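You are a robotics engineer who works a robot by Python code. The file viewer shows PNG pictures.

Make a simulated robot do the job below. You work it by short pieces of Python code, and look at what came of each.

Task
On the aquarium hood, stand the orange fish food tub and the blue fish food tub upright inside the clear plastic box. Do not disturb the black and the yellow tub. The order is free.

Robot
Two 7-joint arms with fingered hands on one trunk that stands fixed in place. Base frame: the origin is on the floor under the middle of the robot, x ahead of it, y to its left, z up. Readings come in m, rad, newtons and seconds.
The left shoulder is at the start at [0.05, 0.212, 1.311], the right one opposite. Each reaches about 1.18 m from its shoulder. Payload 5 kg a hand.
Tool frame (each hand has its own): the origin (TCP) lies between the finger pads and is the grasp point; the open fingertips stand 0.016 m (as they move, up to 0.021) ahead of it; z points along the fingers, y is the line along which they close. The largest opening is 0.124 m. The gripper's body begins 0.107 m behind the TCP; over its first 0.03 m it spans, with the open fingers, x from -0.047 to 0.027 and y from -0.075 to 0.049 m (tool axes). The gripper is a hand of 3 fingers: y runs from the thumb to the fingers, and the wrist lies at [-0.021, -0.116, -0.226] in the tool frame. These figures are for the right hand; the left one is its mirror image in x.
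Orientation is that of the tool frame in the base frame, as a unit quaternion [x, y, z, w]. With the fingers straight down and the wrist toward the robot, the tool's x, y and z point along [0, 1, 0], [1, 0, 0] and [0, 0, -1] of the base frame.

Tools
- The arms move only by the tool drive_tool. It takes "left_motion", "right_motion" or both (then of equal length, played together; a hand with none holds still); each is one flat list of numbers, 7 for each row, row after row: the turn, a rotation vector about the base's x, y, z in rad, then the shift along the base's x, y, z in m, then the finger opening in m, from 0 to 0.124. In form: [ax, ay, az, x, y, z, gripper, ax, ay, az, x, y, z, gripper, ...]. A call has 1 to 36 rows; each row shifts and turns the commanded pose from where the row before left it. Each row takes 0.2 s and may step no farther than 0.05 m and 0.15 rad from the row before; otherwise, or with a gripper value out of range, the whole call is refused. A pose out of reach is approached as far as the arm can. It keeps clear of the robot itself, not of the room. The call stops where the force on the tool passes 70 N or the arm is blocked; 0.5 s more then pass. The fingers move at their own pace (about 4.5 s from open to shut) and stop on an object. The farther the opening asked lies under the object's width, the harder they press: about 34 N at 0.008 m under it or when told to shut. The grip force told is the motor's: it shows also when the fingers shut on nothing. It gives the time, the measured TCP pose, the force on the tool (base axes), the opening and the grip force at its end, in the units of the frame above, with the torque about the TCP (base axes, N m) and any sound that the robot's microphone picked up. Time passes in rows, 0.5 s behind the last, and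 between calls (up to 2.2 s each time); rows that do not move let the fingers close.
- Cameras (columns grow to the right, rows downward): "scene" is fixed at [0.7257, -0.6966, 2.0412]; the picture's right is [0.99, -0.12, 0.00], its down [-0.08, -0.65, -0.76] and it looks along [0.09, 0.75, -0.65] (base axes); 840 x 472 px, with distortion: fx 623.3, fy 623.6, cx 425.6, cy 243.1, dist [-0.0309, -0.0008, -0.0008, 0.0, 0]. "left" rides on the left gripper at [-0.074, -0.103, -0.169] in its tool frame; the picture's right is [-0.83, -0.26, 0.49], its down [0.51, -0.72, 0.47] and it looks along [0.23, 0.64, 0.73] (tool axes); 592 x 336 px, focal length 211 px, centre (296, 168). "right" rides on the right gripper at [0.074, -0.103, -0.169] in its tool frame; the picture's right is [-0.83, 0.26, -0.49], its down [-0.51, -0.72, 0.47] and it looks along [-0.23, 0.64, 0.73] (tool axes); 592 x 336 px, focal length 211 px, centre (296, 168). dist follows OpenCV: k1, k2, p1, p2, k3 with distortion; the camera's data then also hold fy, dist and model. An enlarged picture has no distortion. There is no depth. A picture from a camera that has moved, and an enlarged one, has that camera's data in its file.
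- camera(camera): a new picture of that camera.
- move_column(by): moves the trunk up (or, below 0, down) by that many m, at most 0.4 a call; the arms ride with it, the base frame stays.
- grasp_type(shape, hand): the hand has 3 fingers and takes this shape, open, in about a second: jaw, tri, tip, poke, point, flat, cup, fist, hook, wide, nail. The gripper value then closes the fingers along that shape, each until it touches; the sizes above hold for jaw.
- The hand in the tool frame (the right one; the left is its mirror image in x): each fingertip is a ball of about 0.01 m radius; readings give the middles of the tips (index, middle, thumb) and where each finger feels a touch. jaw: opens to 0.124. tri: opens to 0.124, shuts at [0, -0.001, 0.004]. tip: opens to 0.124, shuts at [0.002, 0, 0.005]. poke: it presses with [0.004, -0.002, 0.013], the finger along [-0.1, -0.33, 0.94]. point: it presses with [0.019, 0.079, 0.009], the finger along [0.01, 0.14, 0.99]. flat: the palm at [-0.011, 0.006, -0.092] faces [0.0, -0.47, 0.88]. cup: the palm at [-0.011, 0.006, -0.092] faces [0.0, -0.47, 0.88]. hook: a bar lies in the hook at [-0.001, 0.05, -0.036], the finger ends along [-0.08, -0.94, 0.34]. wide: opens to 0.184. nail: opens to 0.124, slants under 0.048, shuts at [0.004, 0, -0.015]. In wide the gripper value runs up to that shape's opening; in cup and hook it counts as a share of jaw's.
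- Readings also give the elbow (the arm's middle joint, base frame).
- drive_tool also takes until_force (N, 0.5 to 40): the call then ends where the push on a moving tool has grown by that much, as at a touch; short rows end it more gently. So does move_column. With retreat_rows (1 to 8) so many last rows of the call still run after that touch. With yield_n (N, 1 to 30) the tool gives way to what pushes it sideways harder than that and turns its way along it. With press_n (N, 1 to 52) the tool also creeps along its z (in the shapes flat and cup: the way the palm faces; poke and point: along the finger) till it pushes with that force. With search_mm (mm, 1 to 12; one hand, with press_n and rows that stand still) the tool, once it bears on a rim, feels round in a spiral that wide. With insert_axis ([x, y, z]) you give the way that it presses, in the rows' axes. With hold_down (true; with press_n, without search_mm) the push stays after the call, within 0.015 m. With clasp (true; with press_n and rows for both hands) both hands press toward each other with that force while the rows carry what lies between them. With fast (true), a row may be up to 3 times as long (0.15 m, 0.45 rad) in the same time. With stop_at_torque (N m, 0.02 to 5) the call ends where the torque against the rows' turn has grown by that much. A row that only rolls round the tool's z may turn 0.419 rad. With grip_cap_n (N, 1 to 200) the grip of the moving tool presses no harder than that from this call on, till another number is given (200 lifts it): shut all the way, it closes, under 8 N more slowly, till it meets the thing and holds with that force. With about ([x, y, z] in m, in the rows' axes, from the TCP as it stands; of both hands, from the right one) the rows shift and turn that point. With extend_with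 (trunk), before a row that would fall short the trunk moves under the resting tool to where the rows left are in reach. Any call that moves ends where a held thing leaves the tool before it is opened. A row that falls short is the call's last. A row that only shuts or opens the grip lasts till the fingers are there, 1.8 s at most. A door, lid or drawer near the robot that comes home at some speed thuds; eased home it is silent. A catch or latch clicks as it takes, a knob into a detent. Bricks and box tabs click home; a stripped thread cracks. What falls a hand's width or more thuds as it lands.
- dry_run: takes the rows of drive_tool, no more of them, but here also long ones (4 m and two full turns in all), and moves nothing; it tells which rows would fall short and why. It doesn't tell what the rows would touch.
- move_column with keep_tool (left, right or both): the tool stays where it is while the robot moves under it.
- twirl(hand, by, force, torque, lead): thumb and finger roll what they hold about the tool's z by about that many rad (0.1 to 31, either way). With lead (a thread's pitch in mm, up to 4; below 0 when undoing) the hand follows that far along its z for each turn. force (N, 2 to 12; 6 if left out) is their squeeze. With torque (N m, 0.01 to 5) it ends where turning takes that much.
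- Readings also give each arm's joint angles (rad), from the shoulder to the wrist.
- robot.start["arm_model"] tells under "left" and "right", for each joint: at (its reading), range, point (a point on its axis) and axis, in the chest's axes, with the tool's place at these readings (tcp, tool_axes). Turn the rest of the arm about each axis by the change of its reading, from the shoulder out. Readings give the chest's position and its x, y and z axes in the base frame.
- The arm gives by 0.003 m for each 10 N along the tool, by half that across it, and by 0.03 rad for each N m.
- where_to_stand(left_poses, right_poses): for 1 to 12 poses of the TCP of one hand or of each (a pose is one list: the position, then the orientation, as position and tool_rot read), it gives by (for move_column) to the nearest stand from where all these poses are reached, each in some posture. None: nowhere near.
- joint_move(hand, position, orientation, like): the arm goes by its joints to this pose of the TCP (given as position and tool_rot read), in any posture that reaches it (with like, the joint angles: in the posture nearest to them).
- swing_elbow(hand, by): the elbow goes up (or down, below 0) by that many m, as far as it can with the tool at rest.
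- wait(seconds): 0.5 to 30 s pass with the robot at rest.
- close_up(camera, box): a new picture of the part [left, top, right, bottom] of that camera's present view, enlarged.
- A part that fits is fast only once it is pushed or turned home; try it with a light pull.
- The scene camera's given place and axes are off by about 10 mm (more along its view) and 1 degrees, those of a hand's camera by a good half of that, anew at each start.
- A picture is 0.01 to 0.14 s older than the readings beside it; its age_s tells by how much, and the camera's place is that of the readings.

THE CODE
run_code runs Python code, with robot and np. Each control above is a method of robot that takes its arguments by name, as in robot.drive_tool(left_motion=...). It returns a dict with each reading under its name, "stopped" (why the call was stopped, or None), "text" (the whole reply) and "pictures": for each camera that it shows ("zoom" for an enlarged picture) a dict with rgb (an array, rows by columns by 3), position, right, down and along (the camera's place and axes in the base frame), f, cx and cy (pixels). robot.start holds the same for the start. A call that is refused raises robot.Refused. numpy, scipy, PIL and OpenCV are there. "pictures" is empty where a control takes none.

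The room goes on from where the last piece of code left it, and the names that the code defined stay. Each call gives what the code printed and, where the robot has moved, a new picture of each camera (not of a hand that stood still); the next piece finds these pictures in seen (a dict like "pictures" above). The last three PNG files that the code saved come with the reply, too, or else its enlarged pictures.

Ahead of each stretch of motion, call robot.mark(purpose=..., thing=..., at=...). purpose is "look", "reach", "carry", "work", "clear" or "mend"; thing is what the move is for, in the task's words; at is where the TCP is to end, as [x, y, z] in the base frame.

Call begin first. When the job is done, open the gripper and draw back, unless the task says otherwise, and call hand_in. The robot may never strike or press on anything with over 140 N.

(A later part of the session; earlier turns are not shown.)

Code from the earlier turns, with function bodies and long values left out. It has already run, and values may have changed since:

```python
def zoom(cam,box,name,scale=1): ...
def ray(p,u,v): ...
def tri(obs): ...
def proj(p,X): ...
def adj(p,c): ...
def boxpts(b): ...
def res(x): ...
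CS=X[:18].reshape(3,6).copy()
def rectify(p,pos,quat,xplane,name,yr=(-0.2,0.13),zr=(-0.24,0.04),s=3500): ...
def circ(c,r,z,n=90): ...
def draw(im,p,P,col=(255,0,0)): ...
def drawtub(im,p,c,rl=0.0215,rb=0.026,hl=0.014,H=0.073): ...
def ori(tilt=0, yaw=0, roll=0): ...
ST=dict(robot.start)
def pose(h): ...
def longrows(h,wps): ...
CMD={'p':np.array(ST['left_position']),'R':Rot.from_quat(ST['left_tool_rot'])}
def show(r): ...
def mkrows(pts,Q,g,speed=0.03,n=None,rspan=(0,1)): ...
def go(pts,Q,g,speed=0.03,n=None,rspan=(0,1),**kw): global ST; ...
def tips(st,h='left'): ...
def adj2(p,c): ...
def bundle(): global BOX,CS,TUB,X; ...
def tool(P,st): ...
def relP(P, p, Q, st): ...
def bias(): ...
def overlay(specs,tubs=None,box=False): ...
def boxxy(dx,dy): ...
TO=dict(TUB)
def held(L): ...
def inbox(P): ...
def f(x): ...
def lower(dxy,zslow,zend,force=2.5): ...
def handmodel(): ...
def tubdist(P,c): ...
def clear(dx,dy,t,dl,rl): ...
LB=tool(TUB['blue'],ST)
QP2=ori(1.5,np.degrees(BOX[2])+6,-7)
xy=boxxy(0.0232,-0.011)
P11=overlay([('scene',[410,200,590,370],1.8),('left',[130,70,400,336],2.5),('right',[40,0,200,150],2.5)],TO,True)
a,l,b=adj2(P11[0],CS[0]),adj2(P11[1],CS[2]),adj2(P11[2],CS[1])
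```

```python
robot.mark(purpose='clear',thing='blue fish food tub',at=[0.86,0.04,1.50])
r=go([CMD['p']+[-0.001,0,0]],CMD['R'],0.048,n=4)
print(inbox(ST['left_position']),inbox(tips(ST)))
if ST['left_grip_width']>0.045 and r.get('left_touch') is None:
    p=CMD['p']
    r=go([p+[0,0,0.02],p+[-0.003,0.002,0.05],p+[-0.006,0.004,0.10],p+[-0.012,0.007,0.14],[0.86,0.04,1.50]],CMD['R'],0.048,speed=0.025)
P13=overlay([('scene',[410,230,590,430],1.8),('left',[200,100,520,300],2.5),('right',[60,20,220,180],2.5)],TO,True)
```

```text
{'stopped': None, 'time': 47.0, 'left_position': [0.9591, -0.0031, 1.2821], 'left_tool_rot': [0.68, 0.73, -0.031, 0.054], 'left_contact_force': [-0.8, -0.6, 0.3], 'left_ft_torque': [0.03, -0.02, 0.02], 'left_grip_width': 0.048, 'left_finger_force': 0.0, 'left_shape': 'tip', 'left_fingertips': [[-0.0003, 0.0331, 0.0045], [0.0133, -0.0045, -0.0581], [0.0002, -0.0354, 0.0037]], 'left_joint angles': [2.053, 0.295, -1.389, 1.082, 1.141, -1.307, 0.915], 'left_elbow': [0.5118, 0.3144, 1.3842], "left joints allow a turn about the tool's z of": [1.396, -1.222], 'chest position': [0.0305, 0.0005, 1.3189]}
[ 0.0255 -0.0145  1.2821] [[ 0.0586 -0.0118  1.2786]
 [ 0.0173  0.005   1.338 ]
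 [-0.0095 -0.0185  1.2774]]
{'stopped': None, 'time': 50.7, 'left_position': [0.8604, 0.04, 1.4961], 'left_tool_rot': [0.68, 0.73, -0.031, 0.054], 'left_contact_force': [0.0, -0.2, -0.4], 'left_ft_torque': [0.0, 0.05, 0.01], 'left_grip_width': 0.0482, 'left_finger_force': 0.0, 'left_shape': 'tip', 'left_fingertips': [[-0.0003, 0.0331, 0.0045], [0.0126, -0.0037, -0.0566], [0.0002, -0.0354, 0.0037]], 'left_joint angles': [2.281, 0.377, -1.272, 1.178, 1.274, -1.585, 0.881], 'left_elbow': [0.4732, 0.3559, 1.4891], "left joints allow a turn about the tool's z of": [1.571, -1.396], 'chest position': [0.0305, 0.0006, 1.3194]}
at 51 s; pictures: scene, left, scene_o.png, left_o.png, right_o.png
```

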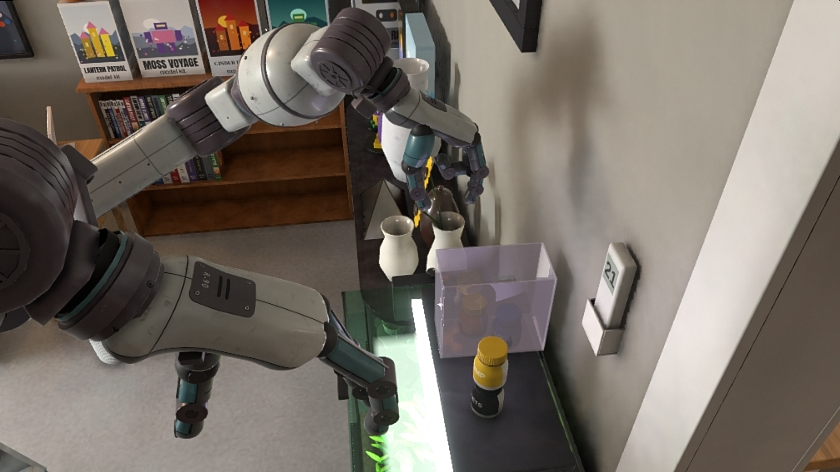

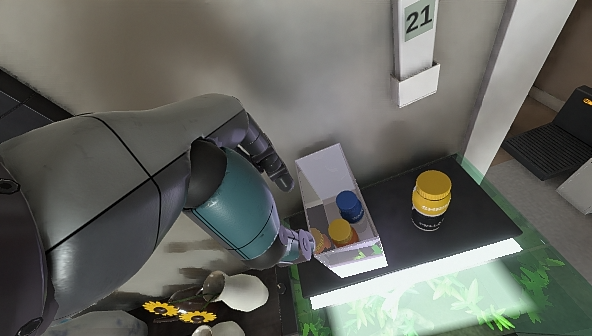

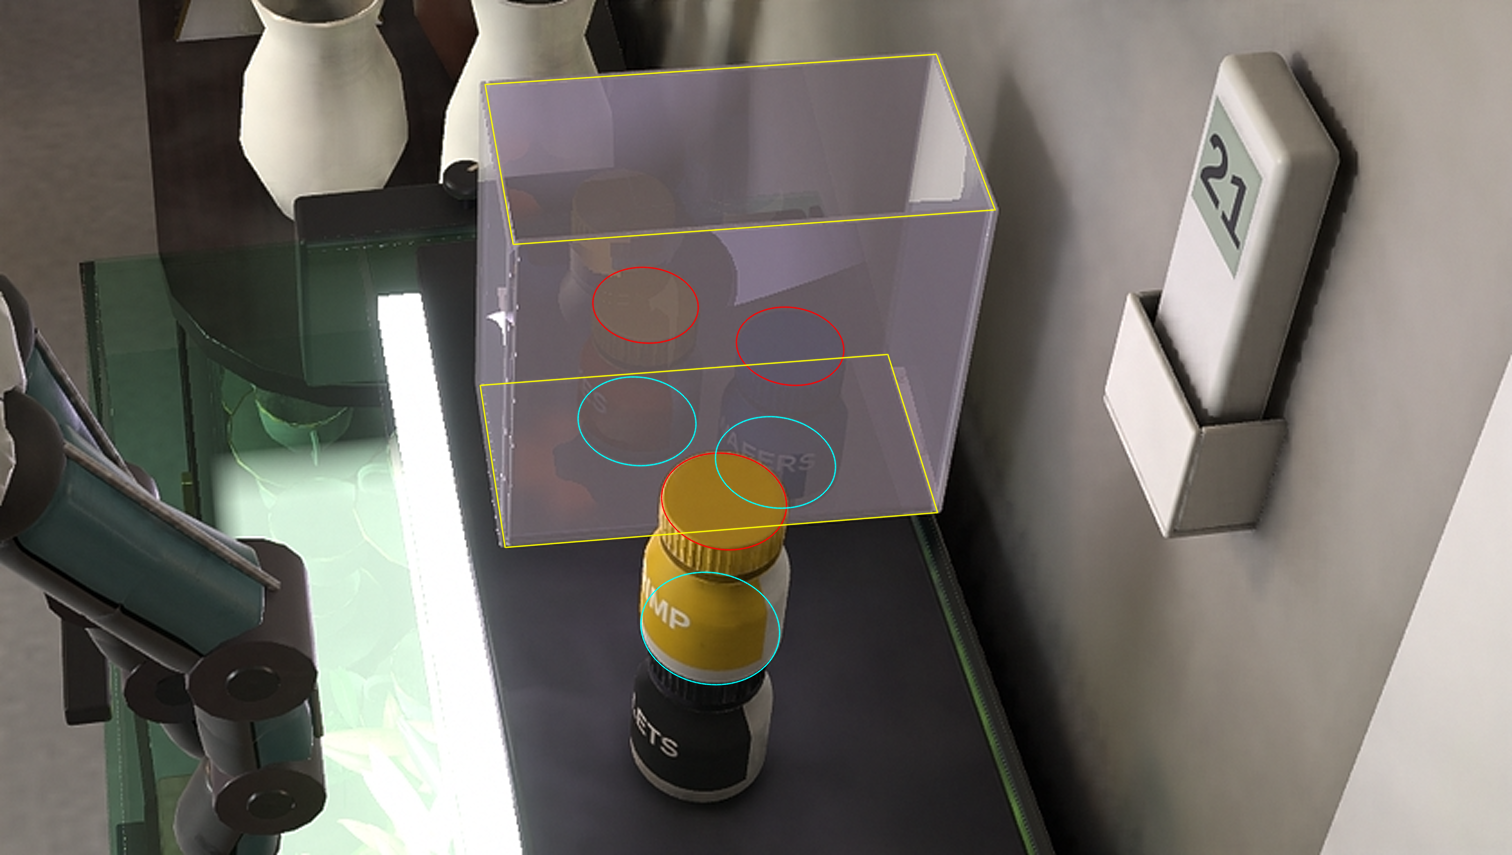

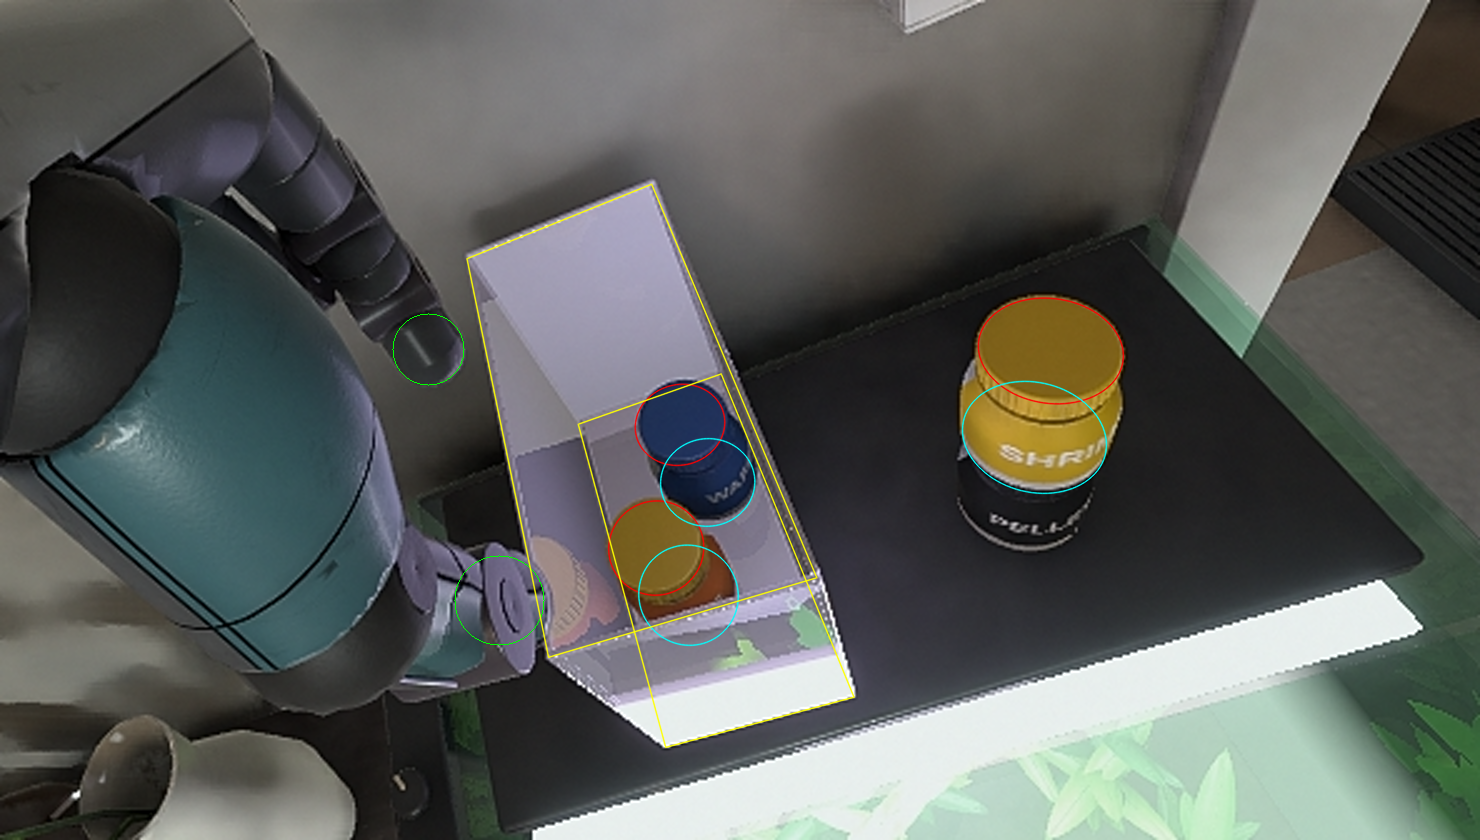

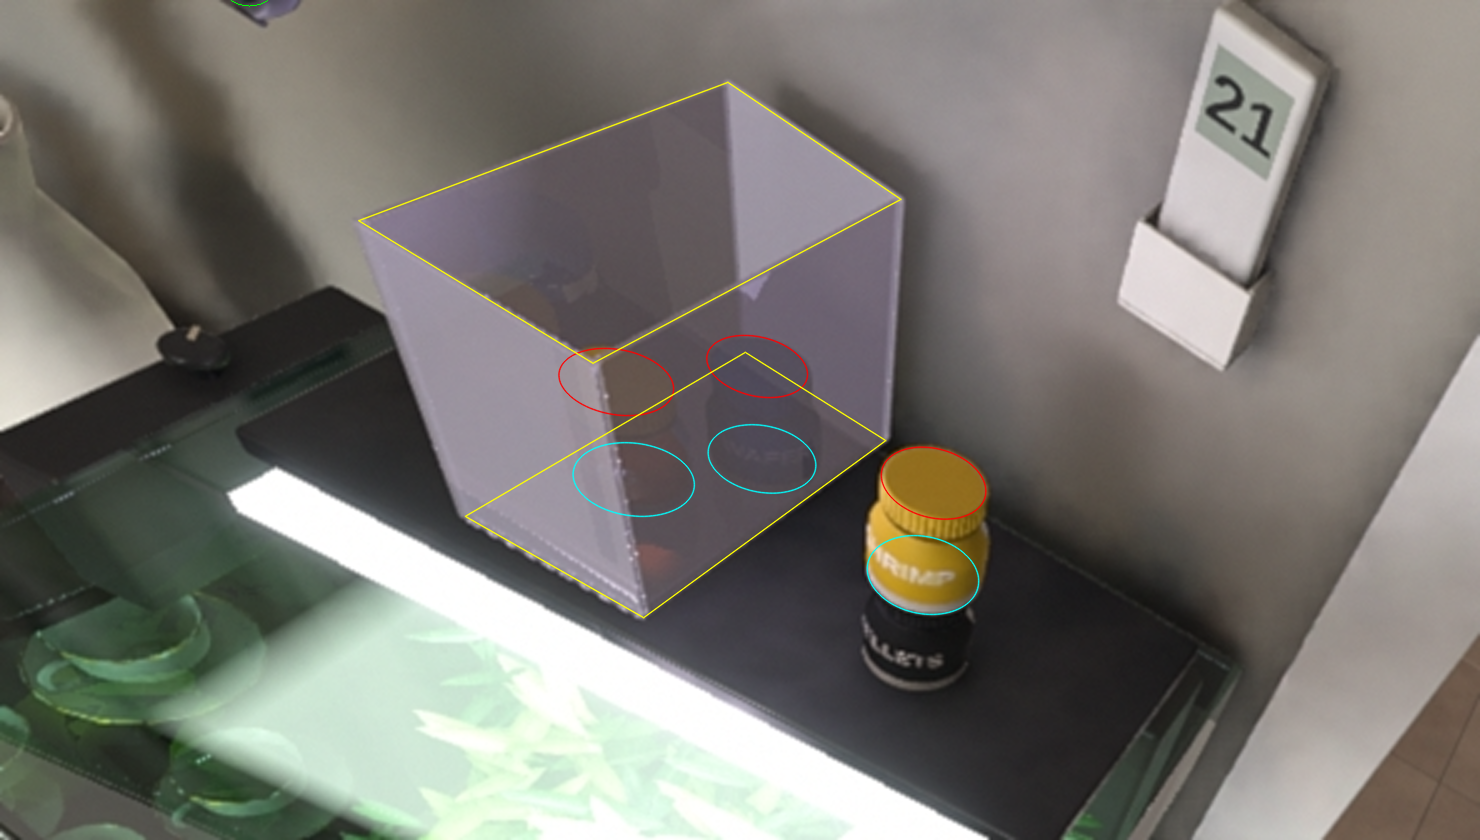

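```python
robot.mark(purpose='clear',thing='blue fish food tub',at=[0.79,0.08,1.53])
r=go([[0.79,0.08,1.53]],CMD['R'],0.124,n=9)
F=zoom('scene',[410,230,590,430],'final.png',1.5)
```

```text
{'stopped': None, 'time': 52.7, 'left_position': [0.7899, 0.081, 1.5285], 'left_tool_rot': [0.68, 0.73, -0.03, 0.055], 'left_contact_force': [0.3, 0.2, -0.4], 'left_ft_torque': [0.02, 0.01, -0.01], 'left_grip_width': 0.1217, 'left_finger_force': 0.0, 'left_shape': 'tip', 'left_fingertips': [[0.0009, 0.0699, 0.0023], [0.0126, -0.0037, -0.0566], [-0.0004, -0.0726, 0.0022]], 'left_joint angles': [2.318, 0.506, -1.234, 1.375, 1.33, -1.677, 0.944], 'left_elbow': [0.4401, 0.4138, 1.4968], "left joints allow a turn about the tool's z of": [2.094, -1.571], 'chest position': [0.0302, 0.0007, 1.3194]}
at 53 s; pictures: scene, left, final.png
```

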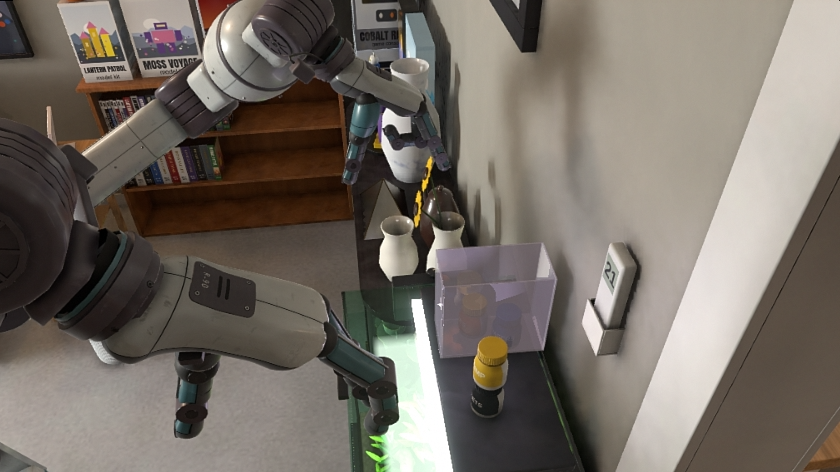

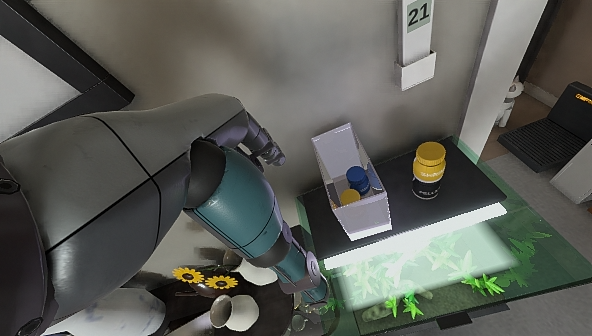

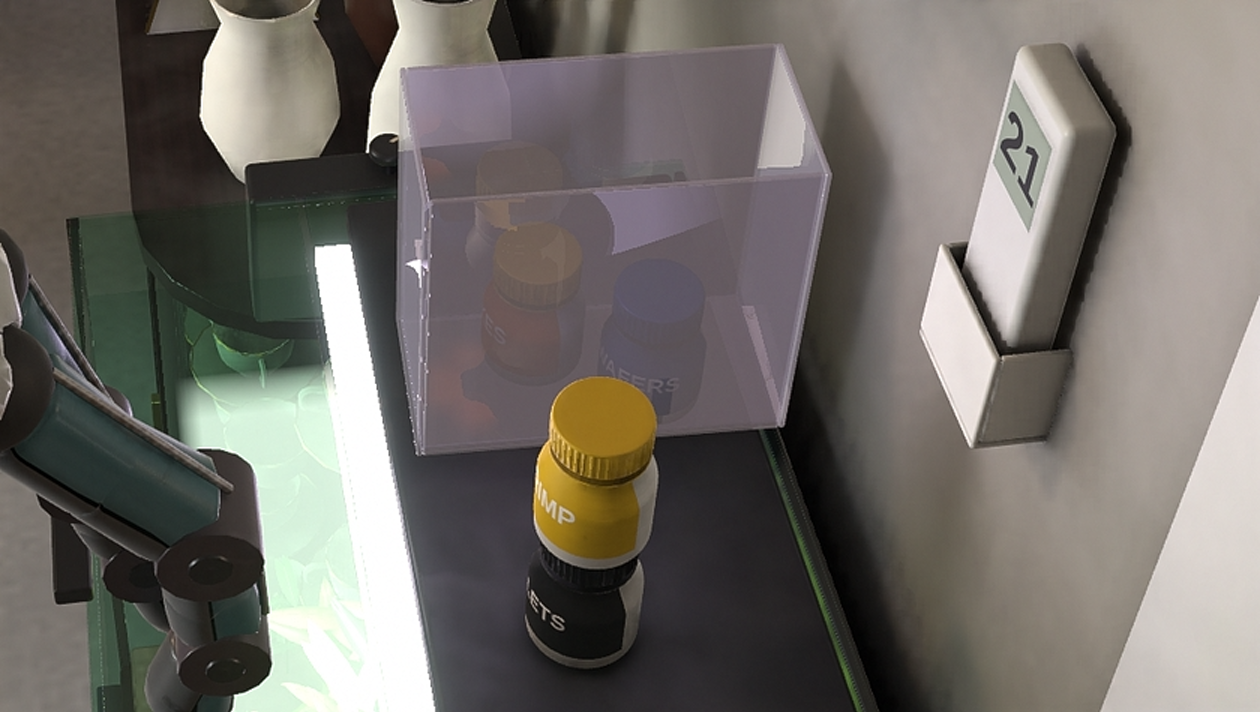

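Request:
hand_in()

```text
Handed in.
```

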